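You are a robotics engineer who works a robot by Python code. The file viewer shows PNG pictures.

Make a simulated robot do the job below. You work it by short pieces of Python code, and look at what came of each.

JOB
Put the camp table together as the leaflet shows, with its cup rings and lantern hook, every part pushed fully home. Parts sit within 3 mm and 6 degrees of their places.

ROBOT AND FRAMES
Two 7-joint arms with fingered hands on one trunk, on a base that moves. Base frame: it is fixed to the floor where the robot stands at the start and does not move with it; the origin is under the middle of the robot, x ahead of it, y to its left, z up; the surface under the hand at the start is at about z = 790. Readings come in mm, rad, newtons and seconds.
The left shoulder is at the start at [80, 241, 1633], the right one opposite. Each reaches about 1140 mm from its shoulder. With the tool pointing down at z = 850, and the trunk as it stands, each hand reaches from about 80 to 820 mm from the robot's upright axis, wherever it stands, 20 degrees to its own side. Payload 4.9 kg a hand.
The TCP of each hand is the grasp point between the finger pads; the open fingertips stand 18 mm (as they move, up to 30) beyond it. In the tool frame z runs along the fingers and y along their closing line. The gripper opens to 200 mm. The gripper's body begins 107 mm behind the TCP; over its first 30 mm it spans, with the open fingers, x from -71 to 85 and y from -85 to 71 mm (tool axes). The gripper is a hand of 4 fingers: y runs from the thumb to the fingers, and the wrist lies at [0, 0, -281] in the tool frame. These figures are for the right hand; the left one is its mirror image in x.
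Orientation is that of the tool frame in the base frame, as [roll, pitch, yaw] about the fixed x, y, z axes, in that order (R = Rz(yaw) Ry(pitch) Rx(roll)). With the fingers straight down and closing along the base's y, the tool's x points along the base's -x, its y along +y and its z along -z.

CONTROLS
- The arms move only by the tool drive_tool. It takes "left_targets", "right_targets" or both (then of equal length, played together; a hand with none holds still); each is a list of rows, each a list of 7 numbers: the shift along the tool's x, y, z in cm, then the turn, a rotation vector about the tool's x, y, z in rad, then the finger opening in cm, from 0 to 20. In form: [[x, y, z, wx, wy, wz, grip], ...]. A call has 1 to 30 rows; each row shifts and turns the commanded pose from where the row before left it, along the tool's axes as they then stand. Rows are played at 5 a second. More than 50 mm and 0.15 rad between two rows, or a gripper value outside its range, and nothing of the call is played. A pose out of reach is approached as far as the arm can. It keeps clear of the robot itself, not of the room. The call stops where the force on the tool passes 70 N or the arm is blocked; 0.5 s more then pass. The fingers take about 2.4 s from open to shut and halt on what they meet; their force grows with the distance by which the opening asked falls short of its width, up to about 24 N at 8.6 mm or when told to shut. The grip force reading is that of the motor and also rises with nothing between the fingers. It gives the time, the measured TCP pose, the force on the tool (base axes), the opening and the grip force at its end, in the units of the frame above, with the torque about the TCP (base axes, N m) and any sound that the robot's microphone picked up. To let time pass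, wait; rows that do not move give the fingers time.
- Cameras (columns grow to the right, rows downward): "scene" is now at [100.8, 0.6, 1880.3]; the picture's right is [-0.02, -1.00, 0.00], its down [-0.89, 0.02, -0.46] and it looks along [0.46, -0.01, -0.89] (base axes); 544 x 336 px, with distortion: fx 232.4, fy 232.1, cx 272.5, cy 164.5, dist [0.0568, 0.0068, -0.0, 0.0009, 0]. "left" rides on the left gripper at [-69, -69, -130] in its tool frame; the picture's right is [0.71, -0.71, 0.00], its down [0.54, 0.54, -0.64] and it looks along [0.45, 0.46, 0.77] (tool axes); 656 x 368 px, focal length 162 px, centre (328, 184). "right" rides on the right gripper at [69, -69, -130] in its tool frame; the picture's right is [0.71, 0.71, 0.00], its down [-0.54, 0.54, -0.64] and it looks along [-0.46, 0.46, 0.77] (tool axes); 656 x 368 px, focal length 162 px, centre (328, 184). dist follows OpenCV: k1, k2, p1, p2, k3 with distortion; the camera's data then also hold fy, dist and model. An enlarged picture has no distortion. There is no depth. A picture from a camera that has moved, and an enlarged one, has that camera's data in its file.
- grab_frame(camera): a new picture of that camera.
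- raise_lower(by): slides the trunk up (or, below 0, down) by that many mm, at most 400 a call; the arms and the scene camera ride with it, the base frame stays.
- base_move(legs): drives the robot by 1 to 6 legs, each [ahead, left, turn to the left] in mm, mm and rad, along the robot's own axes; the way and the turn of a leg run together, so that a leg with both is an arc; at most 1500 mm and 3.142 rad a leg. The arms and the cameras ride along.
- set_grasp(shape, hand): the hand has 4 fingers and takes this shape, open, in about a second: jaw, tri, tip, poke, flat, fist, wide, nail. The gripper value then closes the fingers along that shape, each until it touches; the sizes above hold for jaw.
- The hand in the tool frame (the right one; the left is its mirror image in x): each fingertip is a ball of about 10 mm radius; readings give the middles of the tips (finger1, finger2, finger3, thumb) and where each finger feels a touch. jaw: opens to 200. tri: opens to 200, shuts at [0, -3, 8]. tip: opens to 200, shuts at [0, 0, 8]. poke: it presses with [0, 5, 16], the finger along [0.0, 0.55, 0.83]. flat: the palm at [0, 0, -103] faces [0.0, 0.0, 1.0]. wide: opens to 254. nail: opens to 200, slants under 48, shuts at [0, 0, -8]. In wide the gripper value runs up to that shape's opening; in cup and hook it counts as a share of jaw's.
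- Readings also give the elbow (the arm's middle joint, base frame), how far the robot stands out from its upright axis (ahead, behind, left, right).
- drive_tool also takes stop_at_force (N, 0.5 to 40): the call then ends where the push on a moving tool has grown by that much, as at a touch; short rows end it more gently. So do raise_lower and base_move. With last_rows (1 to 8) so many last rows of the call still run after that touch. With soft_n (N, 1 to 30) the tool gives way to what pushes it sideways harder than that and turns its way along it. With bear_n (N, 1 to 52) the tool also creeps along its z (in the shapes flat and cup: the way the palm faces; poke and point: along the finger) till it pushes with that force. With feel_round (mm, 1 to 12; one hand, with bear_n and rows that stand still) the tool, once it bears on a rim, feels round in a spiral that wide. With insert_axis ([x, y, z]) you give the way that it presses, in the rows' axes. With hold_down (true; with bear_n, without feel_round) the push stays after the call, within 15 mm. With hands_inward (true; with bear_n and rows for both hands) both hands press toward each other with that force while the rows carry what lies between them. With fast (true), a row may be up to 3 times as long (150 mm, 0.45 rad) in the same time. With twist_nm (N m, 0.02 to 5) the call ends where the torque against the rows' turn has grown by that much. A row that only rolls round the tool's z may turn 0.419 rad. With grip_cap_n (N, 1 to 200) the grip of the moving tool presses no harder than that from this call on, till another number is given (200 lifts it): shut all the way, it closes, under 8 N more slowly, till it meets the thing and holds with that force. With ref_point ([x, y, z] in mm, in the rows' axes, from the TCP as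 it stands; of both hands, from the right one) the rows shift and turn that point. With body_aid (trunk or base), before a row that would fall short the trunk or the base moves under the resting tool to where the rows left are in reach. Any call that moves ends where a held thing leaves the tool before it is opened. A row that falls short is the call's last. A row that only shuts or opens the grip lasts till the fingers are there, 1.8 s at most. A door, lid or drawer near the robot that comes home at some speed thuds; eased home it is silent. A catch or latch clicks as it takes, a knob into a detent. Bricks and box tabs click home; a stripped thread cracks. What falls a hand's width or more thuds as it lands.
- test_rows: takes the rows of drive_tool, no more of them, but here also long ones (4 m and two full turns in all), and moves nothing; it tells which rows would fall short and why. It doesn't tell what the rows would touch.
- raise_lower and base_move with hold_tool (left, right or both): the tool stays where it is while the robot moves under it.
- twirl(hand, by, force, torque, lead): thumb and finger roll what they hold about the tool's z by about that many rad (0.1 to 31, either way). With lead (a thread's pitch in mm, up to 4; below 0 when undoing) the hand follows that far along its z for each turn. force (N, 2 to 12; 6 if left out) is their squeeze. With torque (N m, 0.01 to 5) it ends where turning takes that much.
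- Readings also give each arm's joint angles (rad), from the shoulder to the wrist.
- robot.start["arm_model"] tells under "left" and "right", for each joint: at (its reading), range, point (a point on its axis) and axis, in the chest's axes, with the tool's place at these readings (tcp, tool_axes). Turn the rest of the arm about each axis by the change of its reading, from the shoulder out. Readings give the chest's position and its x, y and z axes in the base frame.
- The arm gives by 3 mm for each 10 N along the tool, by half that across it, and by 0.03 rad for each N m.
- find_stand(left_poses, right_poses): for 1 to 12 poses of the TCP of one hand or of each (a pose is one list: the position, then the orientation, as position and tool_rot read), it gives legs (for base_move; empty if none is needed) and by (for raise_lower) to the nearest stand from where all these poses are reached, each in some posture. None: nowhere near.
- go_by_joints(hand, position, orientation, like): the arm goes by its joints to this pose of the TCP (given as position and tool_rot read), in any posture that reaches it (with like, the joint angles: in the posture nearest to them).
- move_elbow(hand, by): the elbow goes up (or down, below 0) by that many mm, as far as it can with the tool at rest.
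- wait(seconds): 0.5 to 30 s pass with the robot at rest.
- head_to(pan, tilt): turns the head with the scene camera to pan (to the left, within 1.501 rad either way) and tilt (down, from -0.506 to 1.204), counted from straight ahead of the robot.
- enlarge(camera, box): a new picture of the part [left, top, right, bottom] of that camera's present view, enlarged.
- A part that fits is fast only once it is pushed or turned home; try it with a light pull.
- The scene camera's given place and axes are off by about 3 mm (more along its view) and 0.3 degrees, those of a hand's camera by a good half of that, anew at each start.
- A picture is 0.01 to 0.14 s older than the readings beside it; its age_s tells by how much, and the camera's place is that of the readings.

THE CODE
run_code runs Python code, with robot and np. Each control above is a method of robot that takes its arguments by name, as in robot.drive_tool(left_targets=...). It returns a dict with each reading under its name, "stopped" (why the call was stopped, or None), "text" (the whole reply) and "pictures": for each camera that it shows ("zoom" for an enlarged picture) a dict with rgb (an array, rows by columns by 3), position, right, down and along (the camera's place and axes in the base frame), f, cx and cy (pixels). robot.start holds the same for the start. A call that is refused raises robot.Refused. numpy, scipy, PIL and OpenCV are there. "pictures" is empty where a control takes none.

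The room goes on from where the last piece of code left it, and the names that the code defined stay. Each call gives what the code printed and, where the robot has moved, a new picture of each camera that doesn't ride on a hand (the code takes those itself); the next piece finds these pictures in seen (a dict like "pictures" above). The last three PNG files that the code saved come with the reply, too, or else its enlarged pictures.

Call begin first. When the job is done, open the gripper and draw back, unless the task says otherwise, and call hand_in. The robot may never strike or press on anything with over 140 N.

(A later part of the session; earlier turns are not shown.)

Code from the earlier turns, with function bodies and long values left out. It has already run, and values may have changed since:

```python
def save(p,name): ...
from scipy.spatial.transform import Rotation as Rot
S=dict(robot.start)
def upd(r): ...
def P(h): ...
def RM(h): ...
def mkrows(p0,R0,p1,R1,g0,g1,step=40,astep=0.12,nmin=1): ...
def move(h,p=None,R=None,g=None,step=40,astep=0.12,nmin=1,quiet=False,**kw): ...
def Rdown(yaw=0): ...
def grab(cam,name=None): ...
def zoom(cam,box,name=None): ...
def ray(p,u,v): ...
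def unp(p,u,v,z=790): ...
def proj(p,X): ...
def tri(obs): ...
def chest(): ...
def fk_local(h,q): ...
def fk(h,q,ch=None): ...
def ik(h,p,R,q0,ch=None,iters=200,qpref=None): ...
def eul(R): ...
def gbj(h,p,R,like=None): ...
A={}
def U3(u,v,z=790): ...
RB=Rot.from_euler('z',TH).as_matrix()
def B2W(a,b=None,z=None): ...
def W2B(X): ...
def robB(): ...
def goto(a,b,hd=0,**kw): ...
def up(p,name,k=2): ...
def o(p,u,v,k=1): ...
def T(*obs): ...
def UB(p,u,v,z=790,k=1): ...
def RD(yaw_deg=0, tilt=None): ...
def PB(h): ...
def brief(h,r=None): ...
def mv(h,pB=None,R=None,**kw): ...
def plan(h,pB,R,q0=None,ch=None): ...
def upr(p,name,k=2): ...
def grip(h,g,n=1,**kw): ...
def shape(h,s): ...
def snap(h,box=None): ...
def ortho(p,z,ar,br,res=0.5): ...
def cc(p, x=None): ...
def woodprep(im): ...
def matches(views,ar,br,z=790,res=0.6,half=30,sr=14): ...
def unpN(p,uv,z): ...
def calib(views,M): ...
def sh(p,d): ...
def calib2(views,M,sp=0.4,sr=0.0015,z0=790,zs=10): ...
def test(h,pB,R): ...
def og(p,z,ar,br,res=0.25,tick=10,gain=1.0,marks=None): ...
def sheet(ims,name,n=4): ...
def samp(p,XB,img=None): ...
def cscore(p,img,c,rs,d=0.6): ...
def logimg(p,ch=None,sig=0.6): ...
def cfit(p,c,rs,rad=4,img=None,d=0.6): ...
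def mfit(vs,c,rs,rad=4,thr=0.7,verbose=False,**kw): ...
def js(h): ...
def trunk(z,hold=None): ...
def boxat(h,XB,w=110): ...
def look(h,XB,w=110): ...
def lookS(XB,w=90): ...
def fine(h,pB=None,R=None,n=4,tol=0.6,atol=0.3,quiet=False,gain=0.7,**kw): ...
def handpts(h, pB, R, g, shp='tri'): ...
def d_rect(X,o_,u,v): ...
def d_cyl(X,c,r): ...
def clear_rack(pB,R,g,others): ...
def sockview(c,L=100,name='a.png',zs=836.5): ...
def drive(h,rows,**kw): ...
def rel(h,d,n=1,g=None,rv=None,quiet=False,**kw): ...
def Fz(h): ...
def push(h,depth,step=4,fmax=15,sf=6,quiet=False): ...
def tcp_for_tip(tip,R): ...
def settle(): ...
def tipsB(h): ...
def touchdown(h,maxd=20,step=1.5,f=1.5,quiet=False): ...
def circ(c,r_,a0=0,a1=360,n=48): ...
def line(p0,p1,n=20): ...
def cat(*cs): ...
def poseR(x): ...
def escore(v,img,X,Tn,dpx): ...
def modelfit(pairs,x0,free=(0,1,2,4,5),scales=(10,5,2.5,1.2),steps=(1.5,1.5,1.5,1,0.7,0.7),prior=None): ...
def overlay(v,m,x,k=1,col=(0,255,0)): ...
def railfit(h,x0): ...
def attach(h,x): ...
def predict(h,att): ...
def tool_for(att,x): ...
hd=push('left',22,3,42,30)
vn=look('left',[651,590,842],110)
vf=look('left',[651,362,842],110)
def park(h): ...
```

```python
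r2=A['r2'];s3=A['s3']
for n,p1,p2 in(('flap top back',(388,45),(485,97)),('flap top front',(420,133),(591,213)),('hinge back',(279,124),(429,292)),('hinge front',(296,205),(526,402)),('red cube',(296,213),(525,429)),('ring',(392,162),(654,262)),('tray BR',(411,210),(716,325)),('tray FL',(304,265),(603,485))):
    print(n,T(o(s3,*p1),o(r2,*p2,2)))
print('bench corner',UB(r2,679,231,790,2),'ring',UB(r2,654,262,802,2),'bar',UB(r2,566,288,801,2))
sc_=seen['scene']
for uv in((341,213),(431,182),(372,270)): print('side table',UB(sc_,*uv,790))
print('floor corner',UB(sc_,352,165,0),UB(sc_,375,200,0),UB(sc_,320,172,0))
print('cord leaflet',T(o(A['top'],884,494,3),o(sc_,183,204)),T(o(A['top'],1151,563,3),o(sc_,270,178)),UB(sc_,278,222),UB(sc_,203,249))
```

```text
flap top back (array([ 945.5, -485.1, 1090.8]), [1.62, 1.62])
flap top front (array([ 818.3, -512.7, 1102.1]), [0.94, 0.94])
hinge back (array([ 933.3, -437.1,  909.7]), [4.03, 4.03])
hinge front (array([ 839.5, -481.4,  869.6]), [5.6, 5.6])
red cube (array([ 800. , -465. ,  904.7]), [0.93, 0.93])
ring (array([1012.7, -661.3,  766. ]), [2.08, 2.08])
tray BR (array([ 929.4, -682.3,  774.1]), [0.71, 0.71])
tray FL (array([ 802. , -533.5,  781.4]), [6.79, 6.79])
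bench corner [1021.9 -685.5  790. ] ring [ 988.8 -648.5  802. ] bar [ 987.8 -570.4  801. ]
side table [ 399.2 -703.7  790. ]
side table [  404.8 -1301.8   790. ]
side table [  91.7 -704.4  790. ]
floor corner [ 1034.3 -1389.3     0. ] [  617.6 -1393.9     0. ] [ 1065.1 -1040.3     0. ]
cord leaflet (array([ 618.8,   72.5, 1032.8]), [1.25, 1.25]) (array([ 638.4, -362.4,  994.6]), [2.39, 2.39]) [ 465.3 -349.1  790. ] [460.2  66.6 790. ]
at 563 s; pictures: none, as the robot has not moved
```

```python
shape('right','tri');grip('right',5,2)
ra,rb,_=robB();zc=S['chest position'][2]
r=mv('right',[ra+400,rb-560,zc-620],RD(-40));js('right')
r=goto(40,-330,hd=0.42)
print(S['stands out'],PB('right'),PB('left'))
ra,rb,hd=robB()
for zs in(1380,1420,1460):
    ch=(B2W(ra+7,rb,zs),RB@Rot.from_euler('z',hd).as_matrix())
    for tgt in([989,-648,808],[900,-680,1000]):
        print(zs,tgt,end=' ');plan('right',tgt,RD(45),[0.5,0.8,-0.3,1.0,0.2,-1.7,-2],ch)
```

```text
right B [ 374.  -711.3 1181.5] yaw,tb,ta [-40.14   0.07   0.01] F [-0.4 -0.5 -0.6] T [ 0.01 -0.01  0.  ] w 49.8 gf 0.1 stop None
right [0.417, 0.023, 0.316, 1.915, -0.007, -1.934, -1.639] elbow [  84. -432. 1352.]
base [  40.88  -335.625    0.422] None
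[494.0, 300.0, 756.0, 619.0] [ 646.77909309 -659.80289083 1180.1       ] [-136.82052438  332.24931017 1161.6       ]
1380 [989, -648, 808] q [ 0.69  0.89 -0.31  0.7   0.24 -1.57 -2.42] err 0.0 0.0 elbow [ 578. -611. 1130.] wrist [ 989. -648. 1089.]
1380 [900, -680, 1000] q [ 1.17  0.96 -0.93  1.41  0.79 -1.98 -2.07] err 0.4 0.002 elbow [ 517. -761. 1144.] wrist [ 900. -680. 1281.]
1420 [989, -648, 808] q [ 0.66  0.92 -0.31  0.54  0.24 -1.44 -2.44] err 0.0 0.0 elbow [ 587. -605. 1181.] wrist [ 989. -648. 1089.]
1420 [900, -680, 1000] q [ 1.09  0.84 -0.76  1.38  0.59 -1.98 -2.19] err 4.0 0.014 elbow [ 511. -721. 1144.] wrist [ 900. -680. 1281.]
1460 [989, -648, 808] q [ 0.61  1.02 -0.29  0.22  0.26 -1.23 -2.48] err 2.5 0.004 elbow [ 618. -588. 1272.] wrist [ 986. -647. 1090.]
1460 [900, -680, 1000] q [ 0.91  0.71 -0.44  1.34  0.31 -1.98 -2.37] err 4.8 0.017 elbow [ 508. -661. 1147.] wrist [ 900. -680. 1281.]
at 574 s; pictures: scene
```

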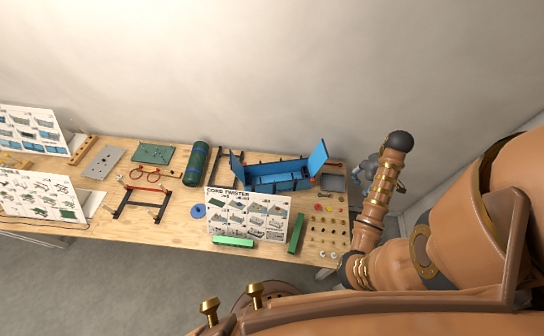

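```python
r=mv('right',[860,-690,1190],RD(45));js('right');assert not r['short']
r=upd(robot.raise_lower(by=-170));brief('right')
settle()
RV=[look('right',[960,-540,900],400)]
trunk(1520,'right');js('right');settle()
r=mv('right',[940,-690,960],RD(45));js('right');settle()
RV.append(look('right',[970,-560,850],400))
up(RV[0],'a.png',2);up(RV[1],'b.png',2)
```

```text
right B [ 859.1 -691.7 1191.4] yaw,tb,ta [45.01  0.14 -0.19] F [0.  1.  0.4] T [-0.01 -0.    0.01] w 49.8 gf 0.1 stop None
right [0.572, 0.504, 0.164, 1.283, -0.084, -1.78, -2.667] elbow [ 462. -567. 1429.]
right B [ 857.1 -691.1 1023. ] yaw,tb,ta [44.9  -0.02 -0.19] F [-0.1 -0.2  0.3] T [-0.   -0.03  0.04] w 49.8 gf 0.0 stop None
chest [-52.4, -334.8, 1519.8] None
right [0.565, 0.564, 0.162, 1.459, -0.099, -2.012, -2.676] elbow [ 482. -569. 1163.]
right B [ 940.3 -689.4  961.1] yaw,tb,ta [44.9   0.31 -0.02] F [ 0.2 -1.1  0. ] T [-0.02 -0.03 -0.02] w 49.8 gf 0.1 stop None
right [0.578, 0.737, 0.147, 1.005, -0.099, -1.737, -2.632] elbow [ 542. -581. 1216.]
at 584 s; pictures: scene, a.png, b.png
```

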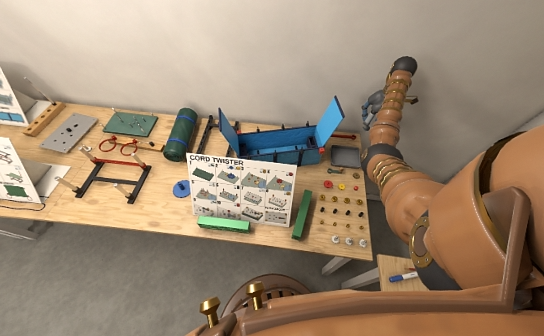

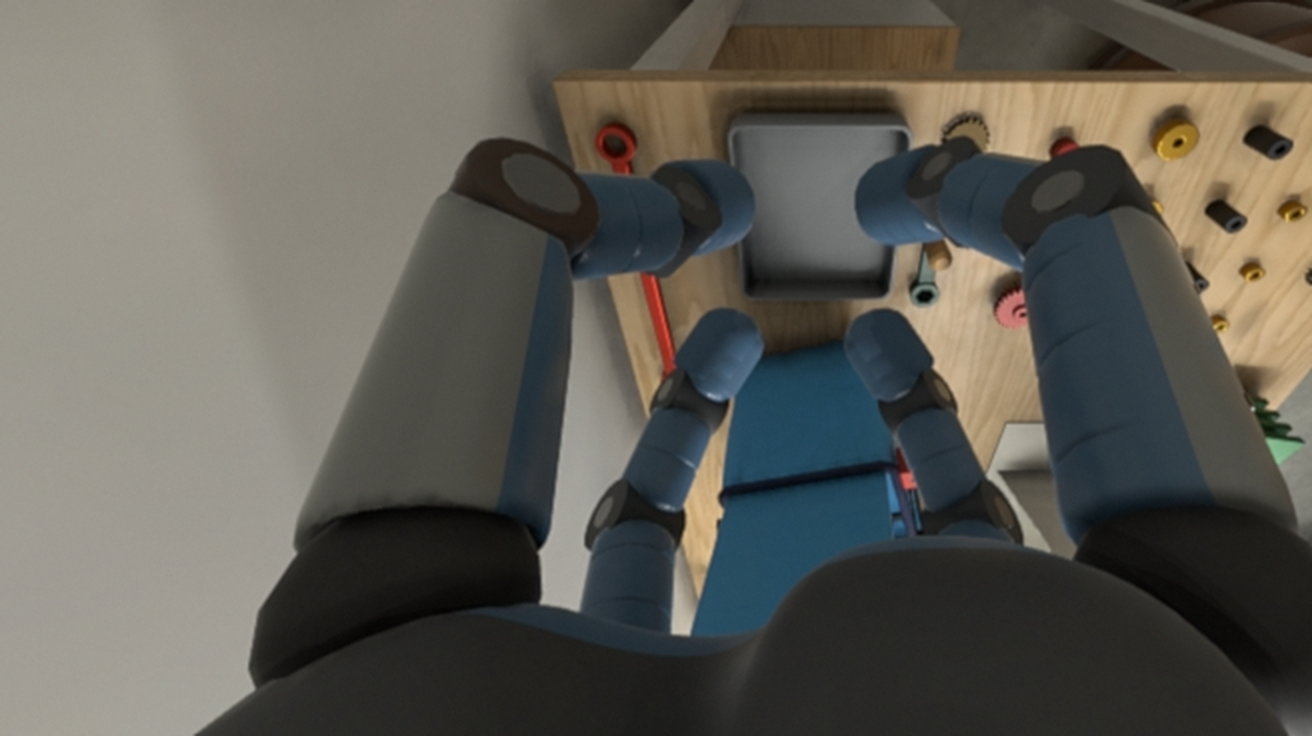

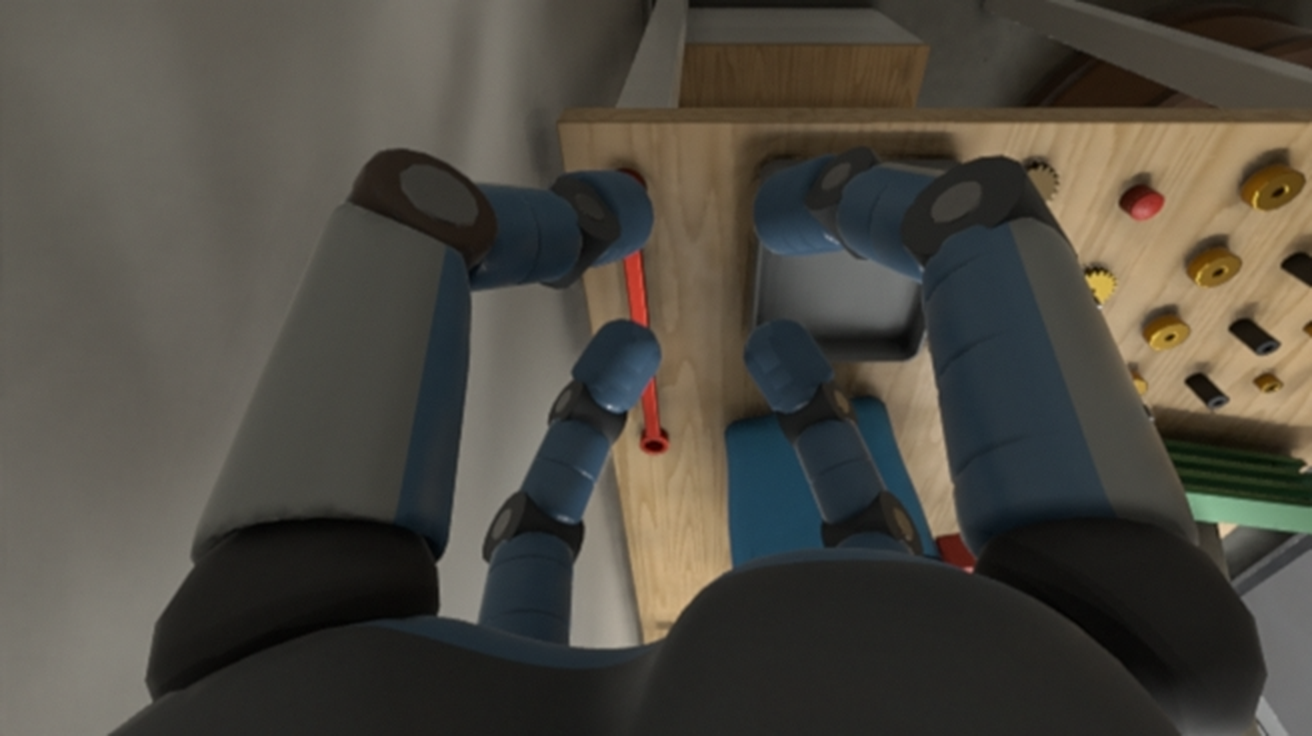

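```python
print('ring R',UB(RV[0],616,143,801,2),'ring L',UB(RV[1],654,444,801,2),'corner',UB(RV[0],553,81,789,2),UB(RV[1],559,122,789,2),'back edge',UB(RV[1],643,630,789,2))
print('bag corner',UB(RV[1],727,425,789,2),'tray',UB(RV[0],730,128,810,2))
r=mv('right',[960,-800,960],RD(45));settle()
v=look('right',[1040,-850,0],130);up(v,'a.png',2);A['skirt']=v
r=mv('right',[800,-800,1000],RD(45));settle()
v=look('right',[1040,-850,0],130);up(v,'b.png',2);A['skirt2']=v
```

```text
ring R [ 986.1 -655.4  801. ] ring L [ 982.7 -423.8  801. ] corner [1022.  -691.3  789. ] [1020.8 -691.3  789. ] back edge [1023.6    1.2  789. ]
bag corner [ 919.5 -434.4  789. ] tray [ 907.3 -668.7  810. ]
right B [ 961.5 -799.1  961.6] yaw,tb,ta [45.36  0.03  0.19] F [ 0.3  0.4 -0.7] T [ 0.01 -0.02  0.03] w 49.8 gf 0.0 stop None
right B [ 800.  -798.5  998.5] yaw,tb,ta [44.78 -0.47 -0.07] F [-0.6  0.3 -0.5] T [-0.02  0.    0.  ] w 49.8 gf 0.0 stop None
at 589 s; pictures: scene, a.png, b.png
```

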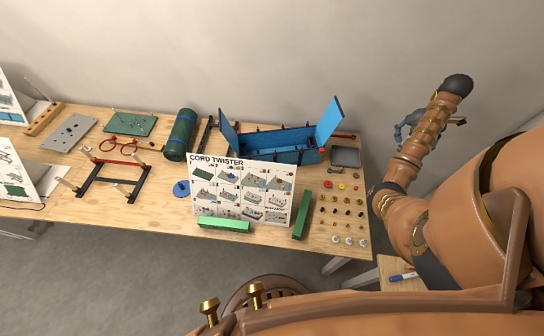

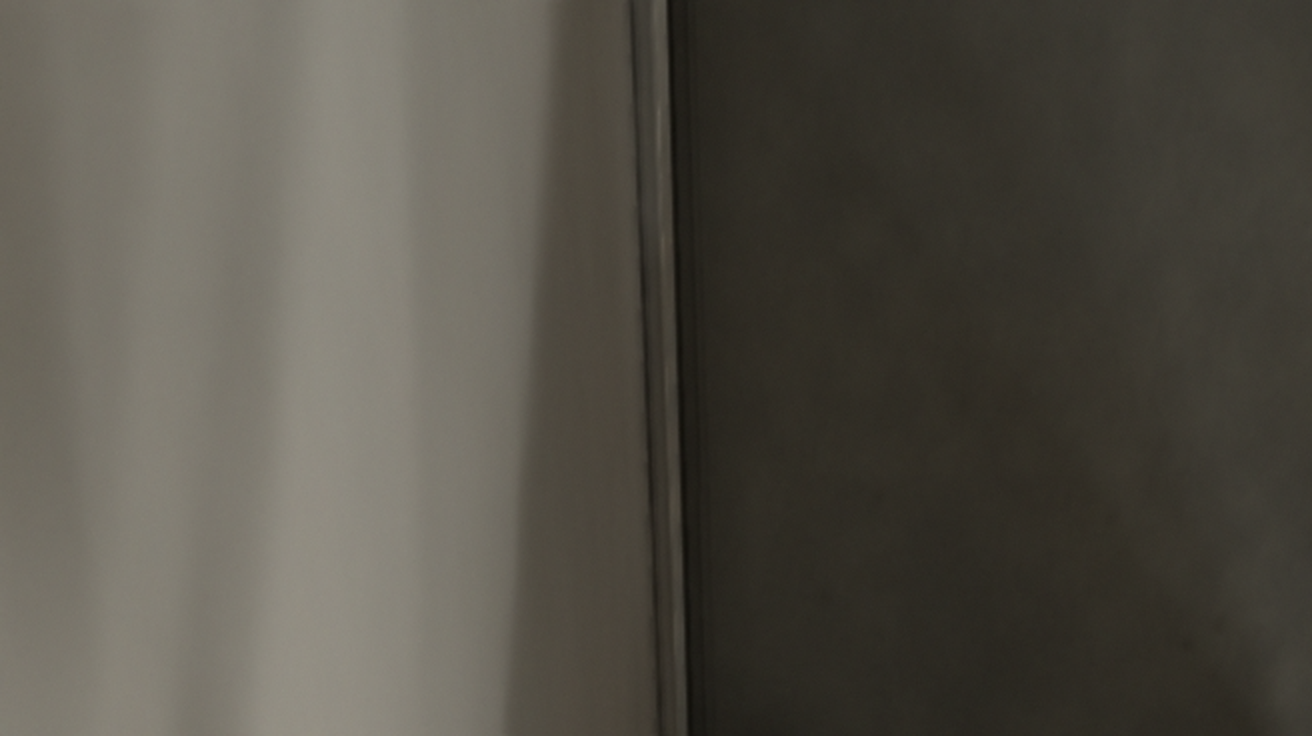

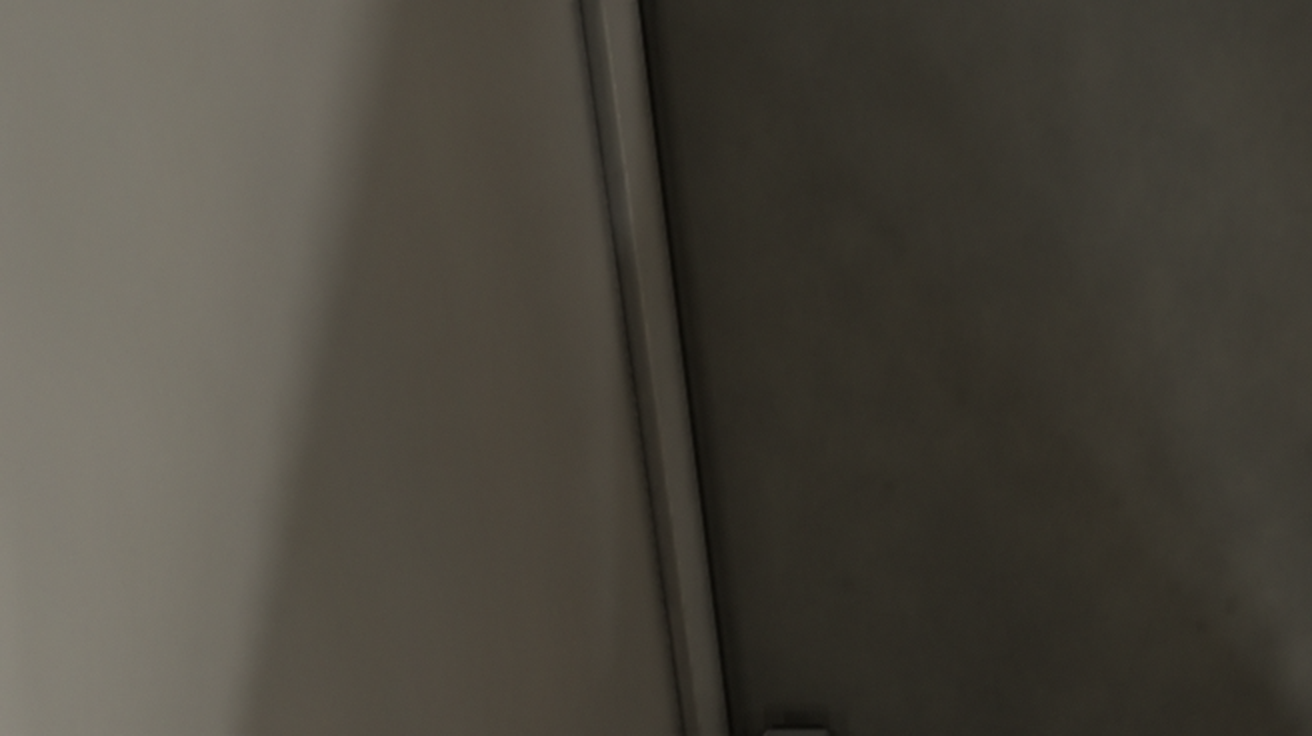

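```python
s1_,s2_=A['skirt'],A['skirt2']
for z in(0,60,80,100): print(z,UB(s1_,644,368,z,2),UB(s2_,628,368,z,2),'foot',UB(s1_,678,368,z,2),UB(s2_,687,368,z,2))
r=mv('right',[930,-690,960],RD(45))
r=upd(robot.raise_lower(by=-90));brief('right');js('right')
R2=RD(45.8,(0,-3))
r=mv('right',[975,-640,880],R2,stop_at_force=3);settle();js('right')
v=look('right',[985,-600,800],260);up(v,'a.png',2)
test('right',[985,-610,806],R2)
```

```text
0 [1042.6 -849.5    0. ] [1054.9 -848.6    0. ] foot [1024.6 -849.6    0. ] [1022.4 -848.6    0. ]
60 [1038.2 -852.1   60. ] [1041.4 -851.3   60. ] foot [1021.2 -852.3   60. ] [1010.6 -851.2   60. ]
80 [1036.8 -853.    80. ] [1036.9 -852.1   80. ] foot [1020.1 -853.2   80. ] [1006.7 -852.1   80. ]
100 [1035.3 -853.9  100. ] [1032.4 -853.   100. ] foot [1019.  -854.1  100. ] [1002.8 -853.   100. ]
right B [ 929.  -686.9  957.9] yaw,tb,ta [44.78 -0.1  -0.27] F [-0.4  0.1  0.3] T [-0.01 -0.01 -0.02] w 49.8 gf 0.2 stop None
right B [ 930.4 -690.2  869.3] yaw,tb,ta [44.78 -0.19 -0.19] F [0.2 0.4 0.5] T [-0.03  0.03 -0.01] w 49.8 gf 0.0 stop None
right [0.569, 0.702, 0.152, 1.066, -0.101, -1.756, -2.635] elbow [ 528. -576. 1117.]
right B [ 973.6 -636.7  879.1] yaw,tb,ta [45.96 -2.57  0.14] F [ 0.5 -1.1  0.3] T [-0.02  0.   -0.02] w 49.8 gf 0.0 stop None
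right [0.511, 0.768, 0.136, 0.967, -0.084, -1.686, -2.571] elbow [ 553. -557. 1136.]
every row is in reach
right fingertips at the last pose, as now bent (base frame): [[740.0, -884.0, 798.0], [753.0, -836.0, 798.0], [801.0, -850.0, 801.0], [787.0, -897.0, 800.0]]
at 596 s; pictures: scene, a.png
```

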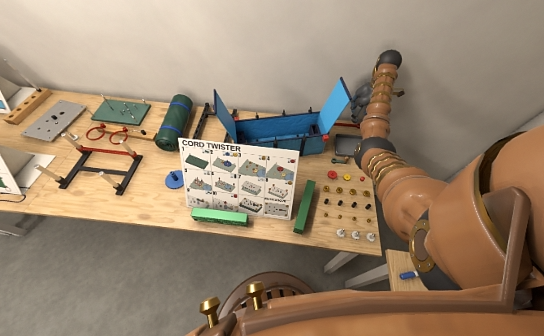

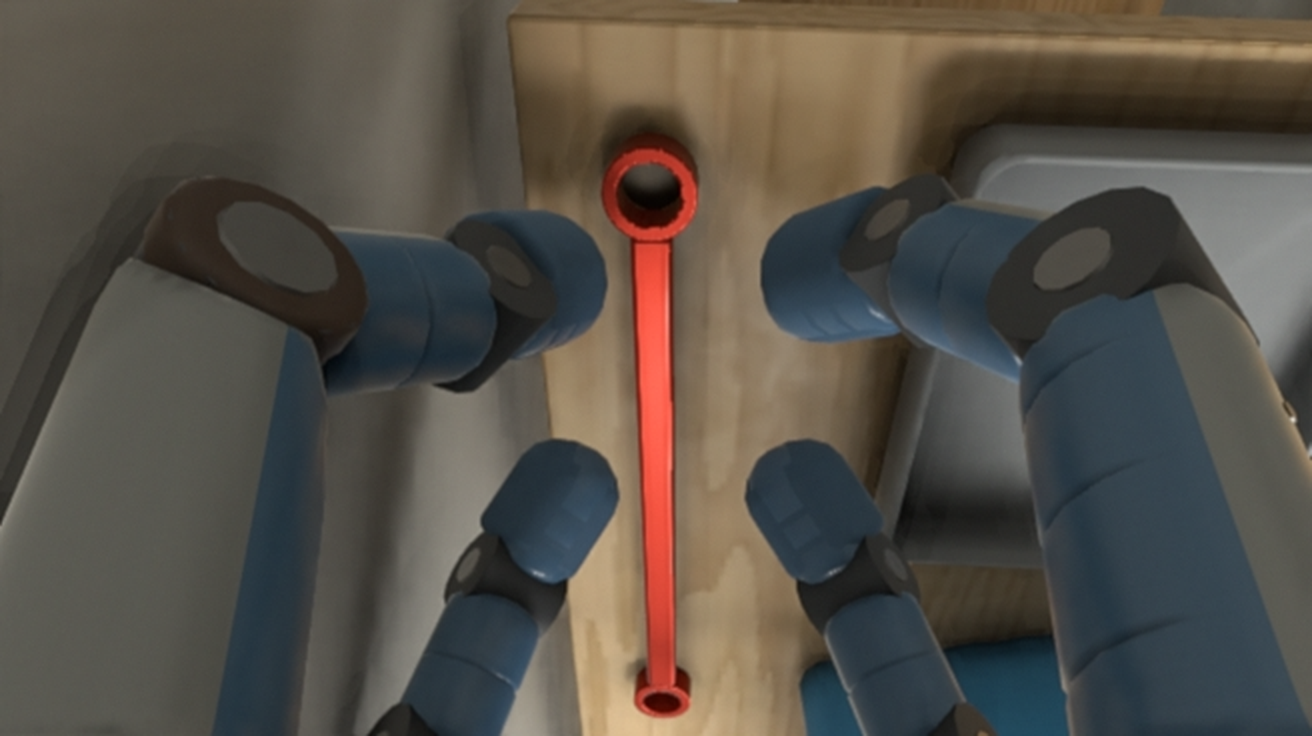

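```python
def clear_r2(pB,R,g):
    X,s=handpts('right',pB,R,g)
    return dict(wall=round((1036-X[:,0]-s).min(),1),flap=round((d_rect(X,[935,-440,905],[-125,-30,0],[10,-45,195])-s-4).min(),1),tray=round((d_rect(X,[908,-675,808],[-100,0,0],[0,130,0])-s).min(),1))
v=look('right',[985,-655,800],110);c1,s_=cfit(v,[986,-655,801],[(12.25,0),(8.7,0)],4);print(c1,s_)
v=look('right',[983,-424,800],110);c2,s_=cfit(v,[983,-424,801],[(12.25,0),(8.7,0)],5);print(c2,s_)
R2=RD(45.8,(0,-5))
r=rel('right',[-15,0,0],2)
grip('right',6,2)
pt=np.array([973.5,-618,812])
print(clear_r2(pt,R2,60),clear_r2(pt+[-21,0,0],R2,60),clear_r2(pt+[-5,0,25],R2,60))
r=mv('right',pt+[-6,0,30],R2,stop_at_force=2.5);settle();js('right')
print(tipsB('right').round(1))
v=look('right',[985,-618,800],260);up(v,'a.png',2)
s=lookS([880,-560,1050],140);up(s,'b.png',2)
```

```text
[ 986.38503668 -654.08751826  801.        ] 1.7564445734024048
[ 981.95663023 -424.23862171  801.        ] 1.7910199165344238
right B [ 958.1 -638.5  879.3] yaw,tb,ta [45.9  -2.61  0.18] F [ 0.4 -0.9 -0.2] T [-0.01  0.02 -0.02] w 49.8 gf 0.1 stop None
{'wall': np.float64(6.1), 'flap': np.float64(74.5), 'tray': np.float64(20.2)} {'wall': np.float64(27.1), 'flap': np.float64(69.6), 'tray': np.float64(1.6)} {'wall': np.float64(11.1), 'flap': np.float64(74.2), 'tray': np.float64(27.0)}
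right B [ 967.3 -617.8  842.2] yaw,tb,ta [45.84 -5.04  0.46] F [-0.7 -0.3  0.3] T [ 0.   -0.01  0.  ] w 59.9 gf 0.0 stop None
right [0.487, 0.7, 0.134, 0.997, -0.063, -1.602, -2.546] elbow [ 532. -549. 1115.]
[[ 942.4 -644.3  831.7]
 [ 941.  -587.3  831.2]
 [ 996.9 -587.   836.4]
 [ 997.8 -643.9  836. ]]
at 600 s; pictures: scene, a.png, b.png
```

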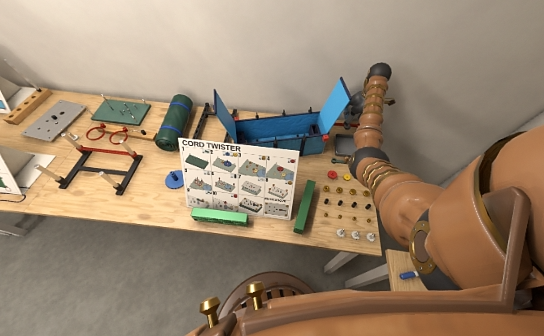

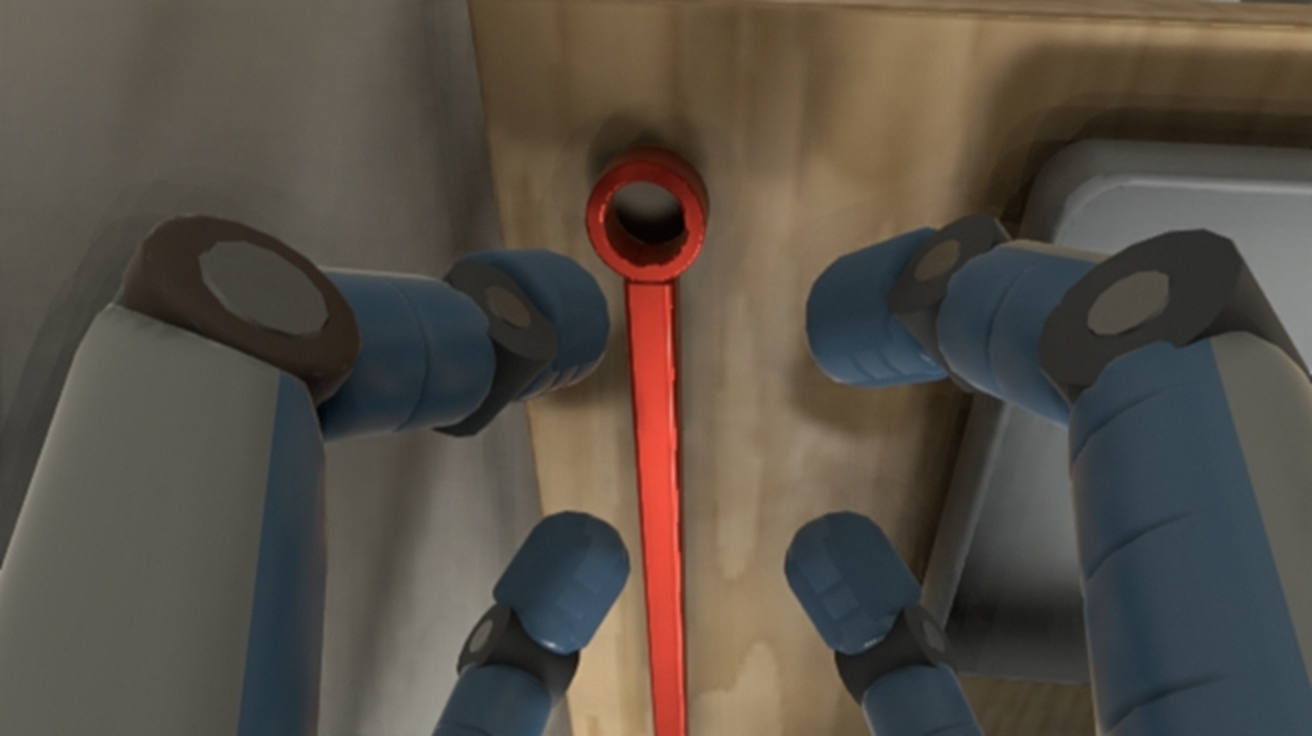

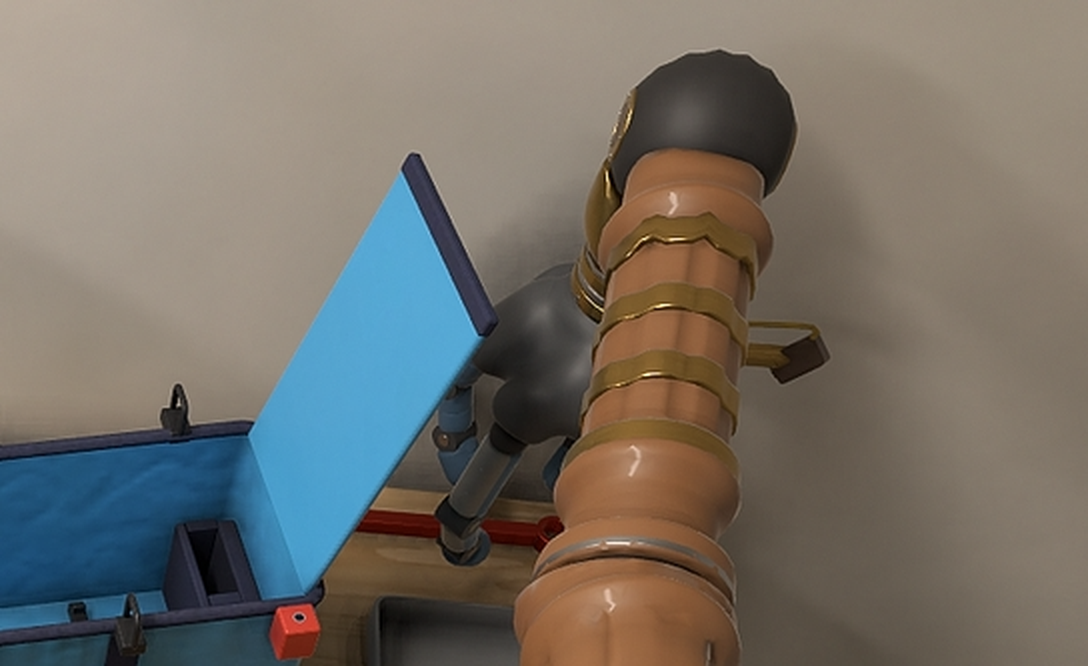

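```python
r=rel('right',[4.5,17,-12],4,stop_at_force=2.5);assert not r['stopped']
print(tipsB('right').round(1))
r=touchdown('right',20,2)
r=rel('right',[0,0,1],1)
r=rel('right',[-20,0,0],8,stop_at_force=4);print(r.get('right_touch'))
r=rel('right',[2,0,0],1)
r=rel('right',[0,0,45],3);settle()
v=look('right',[965,-600,800],260);up(v,'a.png',2)
```

```text
right B [ 972.7 -599.5  828.4] yaw,tb,ta [45.84 -5.04  0.46] F [0.2 0.1 1.2] T [-0.04 -0.   -0.01] w 59.9 gf 0.1 stop None
[[ 946.4 -628.2  818.7]
 [ 945.  -571.2  818.2]
 [1000.9 -570.9  823.4]
 [1001.8 -627.8  823. ]]
   [ 973.9 -600.5  826.6] [-0.1, -0.3, 0.1] None None
   [ 973.2 -599.5  826.1] [0.0, -0.7, 0.1] None None
   [ 974.1 -598.7  823.6] [-0.1, -0.1, 0.0] None None
   [ 973.8 -599.4  822.3] [0.3, -0.3, 0.1] None None
   [ 973.  -599.8  819.7] [-0.5, 0.7, -0.2] None None
   [ 973.6 -599.5  817.5] [0.3, 0.2, -0.6] None None
   [ 975.5 -600.3  816.4] [0.5, -0.1, 0.4] None None
   [ 975.1 -599.2  814.4] [-0.7, -0.3, 1.1] None None
   [ 975.7 -599.1  813.4] [0.2, -0.4, -0.2] None None
   [ 973.1 -599.3  812.4] [0.0, -0.1, 1.5] [[38.3, 6.3, 19.1], None, None, None] None
right B [ 973.1 -599.3  812.3] yaw,tb,ta [45.84 -4.96  0.38] F [0.1 0.7 2.4] T [-0.05  0.1   0.  ] w 60.0 gf 0.1 stop None
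right B [ 958.8 -600.2  812.6] yaw,tb,ta [45.72 -5.04  0.45] F [3.7 0.7 1.8] T [-0.03  0.06 -0.09] w 59.9 gf 0.0 stop stopped in row 8 (right hand): the force on the tool changed by as much as was asked; the commanded pose now lies on the row's line, as far along as the tool got
[[38.4, 6.2, 18.8], [6.4, 65.4, -6.2], None, None]
right B [ 960.8 -600.3  811.4] yaw,tb,ta [45.78 -4.84  0.25] F [0.5 0.1 4.4] T [-0.05  0.14 -0.15] w 60.3 gf 0.1 stop None
right B [ 959.8 -598.7  855.5] yaw,tb,ta [45.94 -5.28  0.39] F [ 0.3 -0.   0.1] T [-0.01 -0.03  0.  ] w 60.3 gf 0.1 stop None
at 612 s; pictures: scene, a.png
```

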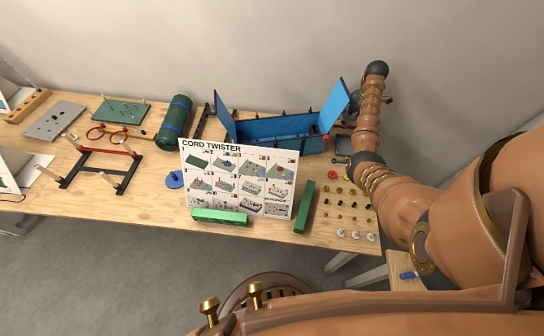

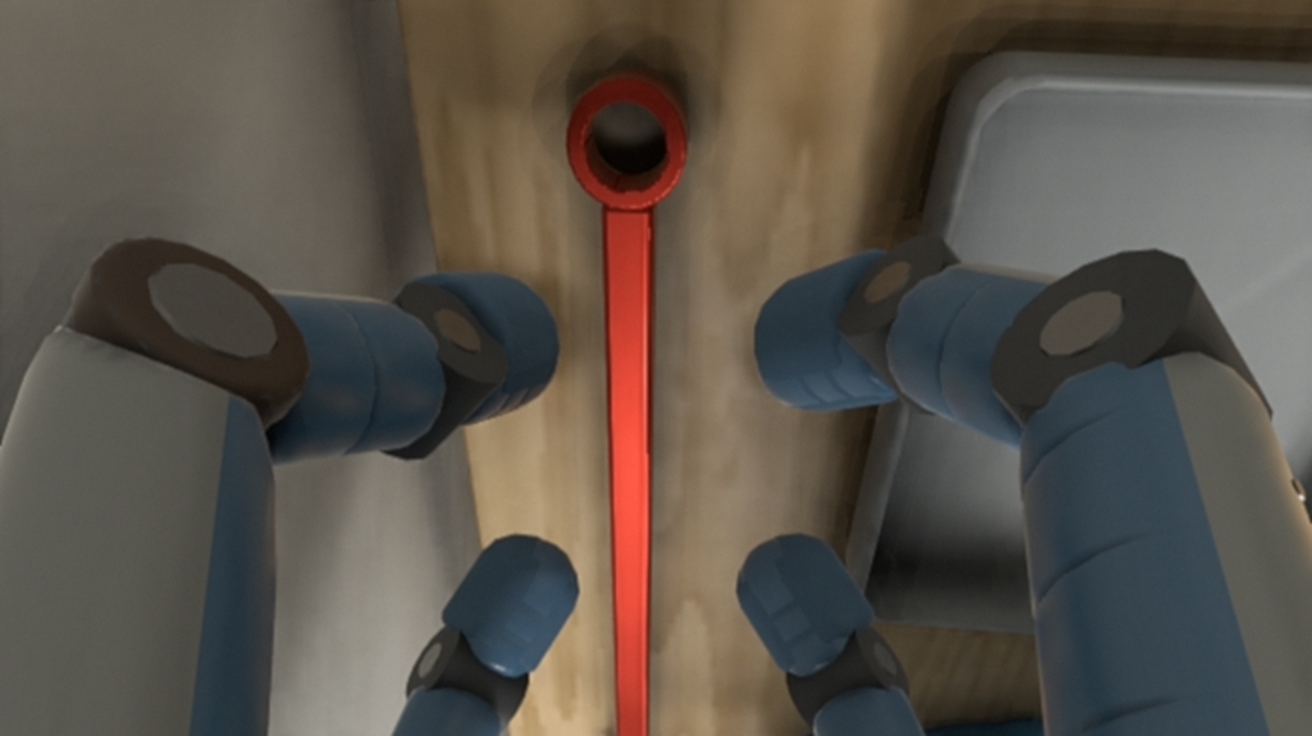

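```python
print('tray corner',UB(v,995,80,810,2),UB(v,870,600,810,2))
v=look('right',[973,-655,800],110);c1,s_=cfit(v,[973,-654,801],[(12.25,0),(8.7,0)],8);print(c1,s_)
v=look('right',[980,-424,800],110);c2,s_=cfit(v,[980,-424,801],[(12.25,0),(8.7,0)],6);print(c2,s_)
d=(c2-c1)/np.linalg.norm(c2-c1);yw=np.degrees(np.arctan2(-d[0],d[1]));g_=c1+d*62;print(yw,g_)
R2=RD(45+yw,(0,-2))
pt=np.array([g_[0]-0.4,g_[1],808])
print(clear_r2(pt,R2,34))
grip('right',3.4,2)
r=mv('right',pt+[0,0,25],R2,stop_at_force=2.5);settle();brief('right')
v=look('right',g_,200);up(v,'a.png',2)
```

```text
tray corner [ 903.1 -669.1  810. ] [ 900.8 -536.   810. ]
[ 971.34974365 -658.35236816  801.        ] 1.3266905546188354
[ 975.59577026 -422.05285339  801.        ] 1.007582426071167
-1.0294275321247182 [ 972.46363151 -596.36237499  801.        ]
{'wall': np.float64(8.0), 'flap': np.float64(56.9), 'tray': np.float64(24.7)}
right B [ 974.8 -596.9  835.4] yaw,tb,ta [43.96 -2.13 -0.14] F [ 0.5  0.1 -0.5] T [ 0.04 -0.03  0.01] w 34.7 gf 0.0 stop None
right B [ 974.7 -596.7  835.3] yaw,tb,ta [43.96 -2.13 -0.14] F [ 0.2  0.6 -0.1] T [ 0.02  0.02 -0.03] w 34.7 gf 0.0 stop None
at 615 s; pictures: scene, a.png
```

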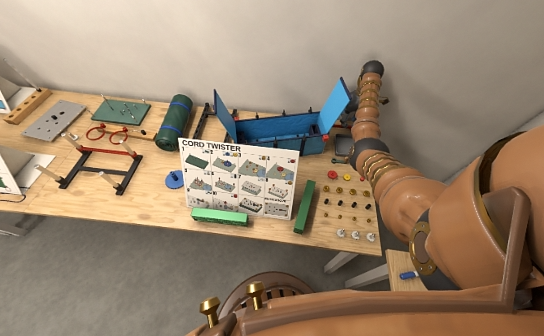

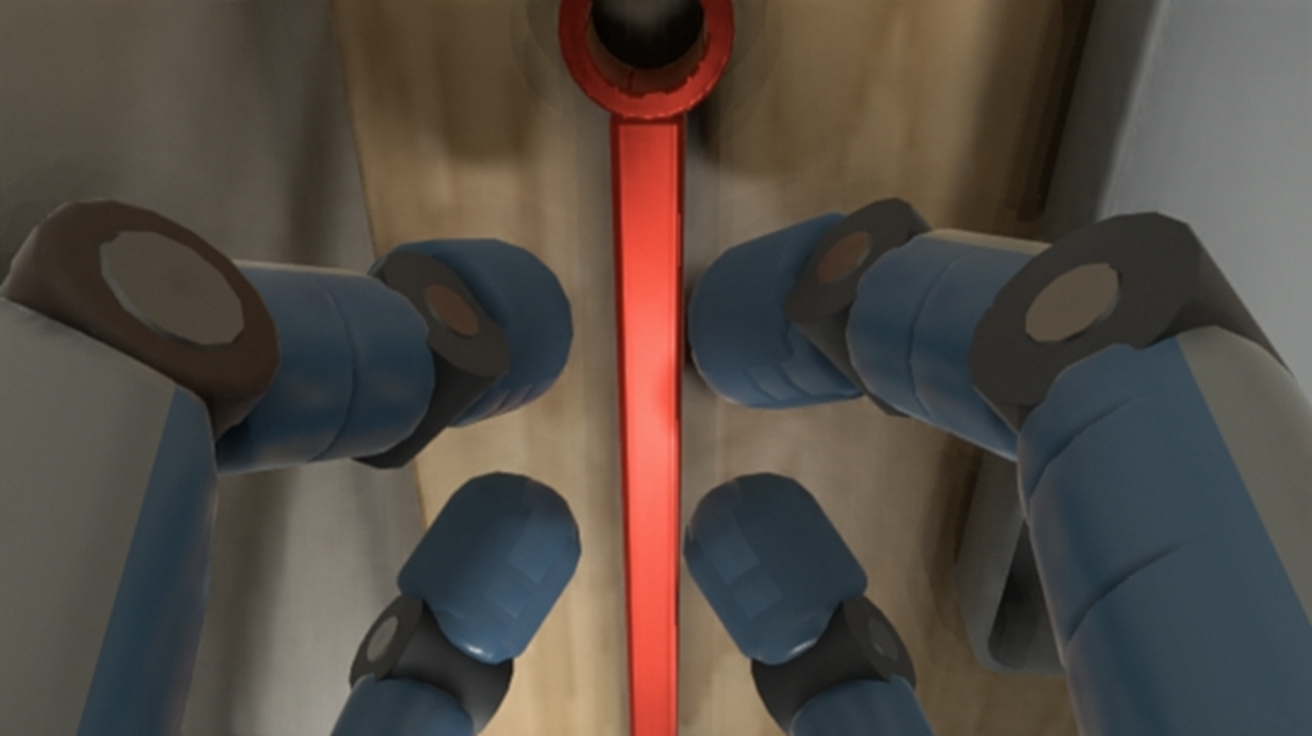

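```python
r=rel('right',[-2.3,0,-18],5,stop_at_force=2.5);assert not r['stopped']
r=touchdown('right',14,1.5)
r=grip('right',0,3,grip_cap_n=16);brief('right');print(r.get('right_touch'),S['right_fingertips'])
r=rel('right',[0,0,25],5);print(r.get('right_touch'))
v=snap('right');up(v,'a.png',2)
s=lookS([960,-560,830],100);up(s,'b.png',2)
```

```text
right B [ 972.3 -596.6  816.4] yaw,tb,ta [43.96 -2.13 -0.14] F [-0.3 -0.1 -0.6] T [-0.01  0.01  0.01] w 34.7 gf 0.1 stop None
   [ 972.6 -596.2  815.7] [0.8, 0.0, -0.3] None None
   [ 972.1 -595.1  813.6] [0.3, -0.5, -0.4] None None
   [ 972.4 -595.8  811.8] [-0.7, -0.2, 0.5] None None
   [ 971.8 -594.6  810. ] [-0.3, -0.7, -0.3] None None
   [ 972.  -594.6  809.8] [0.3, -1.2, 0.6] [[24.7, 5.4, 19.0], None, None, None] stop
right B [ 972.  -594.6  809.6] yaw,tb,ta [43.96 -2.13 -0.14] F [-0.   0.8  0.2] T [-0.02  0.   -0.03] w 21.0 gf 15.8 stop None
[[9.8, 0.7, 6.6], [-0.7, 11.0, 5.0], [-9.1, 0.0, 5.0], [3.4, -11.4, 5.0]] [[14.2, 4.2, 5.0], [2.3, 15.4, 5.5], [-12.3, -3.9, 4.3], [0.2, -15.0, 5.0]]
right B [ 973.2 -596.1  834.3] yaw,tb,ta [43.9  -2.13 -0.15] F [ 0.6 -0.  -0.5] T [-0.04 -0.    0.01] w 20.8 gf 15.5 stop None
[[11.0, -0.8, 7.1], [-0.2, 10.7, 6.3], [-8.5, 1.3, 5.7], [4.2, -10.3, 5.4]]
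at 623 s; pictures: scene, a.png, b.png
```

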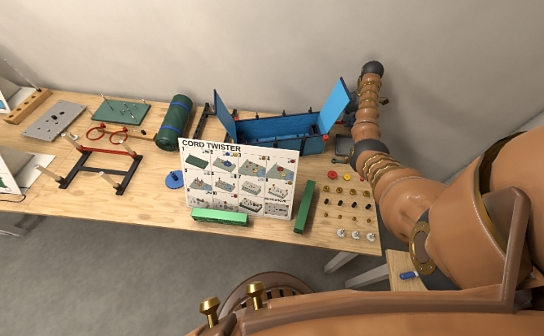

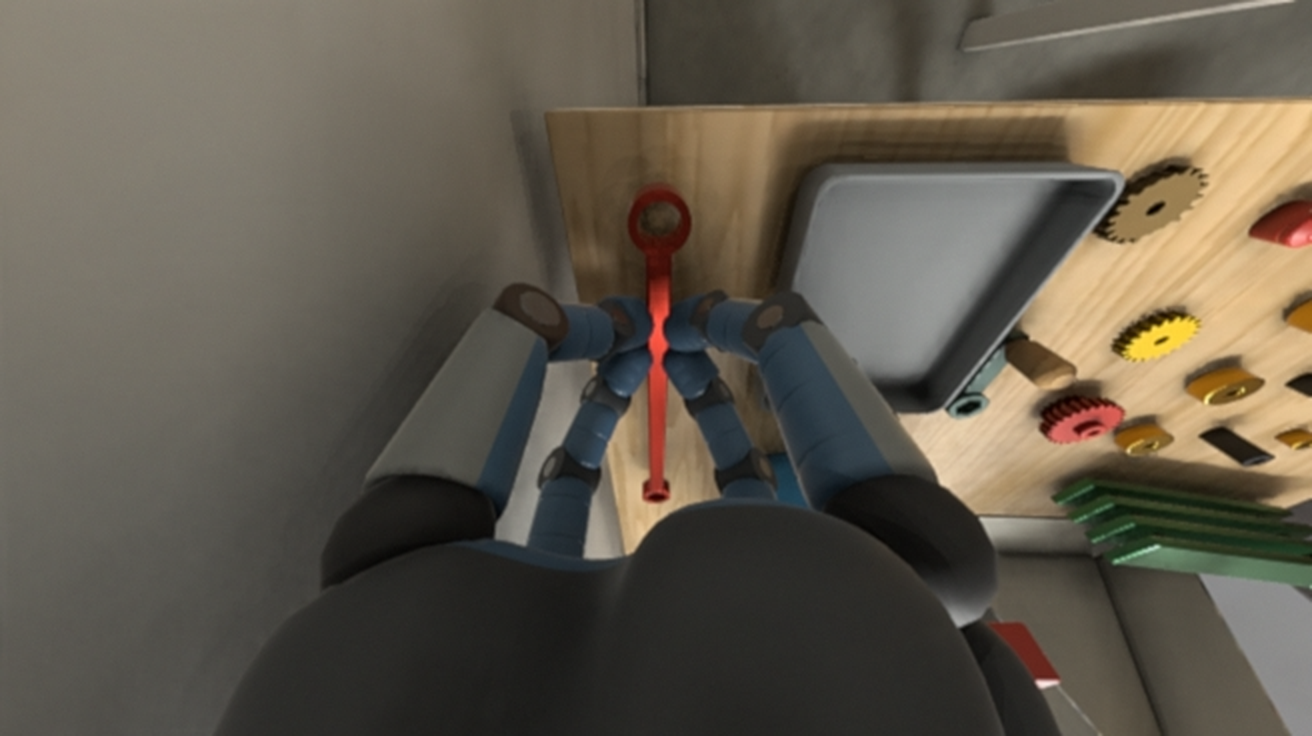

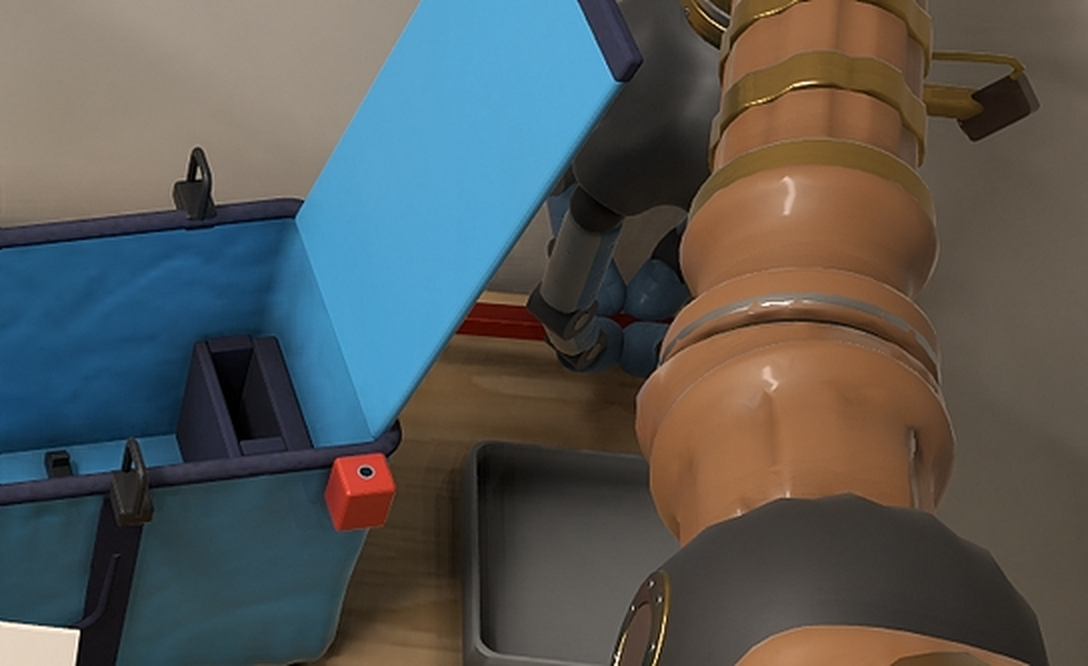

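```python
r=rel('right',[-9,-62,-5],8,stop_at_force=5)
r=rel('right',[0,0,-14],4,stop_at_force=2.5)
r=touchdown('right',10,1.5)
grip('right',3.4,2);r=rel('right',[0,0,40],3)
r=mv('right',[962,-625,880],RD(44,(0,-1)));settle()
v=look('right',[963,-600,800],330);up(v,'a.png',2)
v=look('right',[962,-716,800],110);c1,s_=cfit(v,[962,-716,801],[(12.25,0),(8.7,0)],8);print(c1,s_)
v=look('right',[967,-487,800],110);c2,s_=cfit(v,[967,-487,801],[(12.25,0),(8.7,0)],8);print(c2,s_)
```

```text
right B [ 963.9 -658.5  829.8] yaw,tb,ta [43.9  -2.05 -0.06] F [-0.7 -1.1  0. ] T [-0.01  0.01 -0.03] w 21.1 gf 16.0 stop None
right B [ 963.  -657.6  814.8] yaw,tb,ta [43.9  -2.05 -0.06] F [-0.2 -0.1 -0.3] T [ 0.01 -0.01  0.  ] w 21.3 gf 15.6 stop None
   [ 962.2 -656.6  815. ] [-0.2, 0.3, 0.2] [[11.0, -1.2, 7.3], [-1.5, 11.1, 6.0], [-8.8, 1.2, 6.2], [4.6, -11.4, 4.8]] None
   [ 962.6 -658.   813.6] [-0.6, 0.0, -0.5] [[11.5, -1.8, 6.4], [-2.2, 11.3, 6.8], [-8.9, 1.3, 5.7], [3.9, -10.9, 4.7]] None
   [ 963.6 -658.5  812.4] [0.3, -0.1, -1.0] [[11.2, -1.7, 7.1], [-2.2, 11.2, 7.6], [-9.2, 1.1, 6.2], [3.9, -10.8, 5.2]] None
   [ 963.1 -657.8  811. ] [0.1, 0.1, 0.1] [[11.3, -0.8, 7.5], [-2.5, 10.9, 7.1], [-9.2, 0.7, 5.8], [4.6, -10.7, 5.3]] None
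   [ 962.9 -658.9  809.2] [0.0, 0.0, -0.3] [[10.5, -1.2, 6.8], [-1.5, 11.5, 5.9], [-9.0, 0.5, 6.0], [4.4, -10.9, 4.5]] None
   [ 962.7 -657.7  808.8] [-0.4, 0.1, 1.1] [[10.4, -0.9, 6.8], [-1.9, 10.2, 6.9], [-8.6, 1.0, 6.6], [4.3, -10.6, 5.4]] None
   [ 964.2 -658.   806.7] [-0.4, 1.5, 2.6] [[10.8, -0.8, 7.7], [-1.8, 11.5, 6.8], [-9.2, 0.9, 5.6], [4.1, -11.0, 5.1]] None
right B [ 963.7 -657.6  846.2] yaw,tb,ta [43.84 -2.04 -0.31] F [-0.8  0.5 -0.2] T [-0.03  0.   -0.01] w 34.5 gf 0.1 stop None
right B [ 959.9 -625.   881.9] yaw,tb,ta [43.86 -1.32  0.03] F [-0.5 -0.1  0.6] T [-0.01  0.01  0.  ] w 34.5 gf 0.0 stop None
[ 960.6274704  -718.24825745  801.        ] 1.0115524530410767
[ 971.25917969 -490.16757812  801.        ] 1.7406840324401855
at 637 s; pictures: scene, a.png
```

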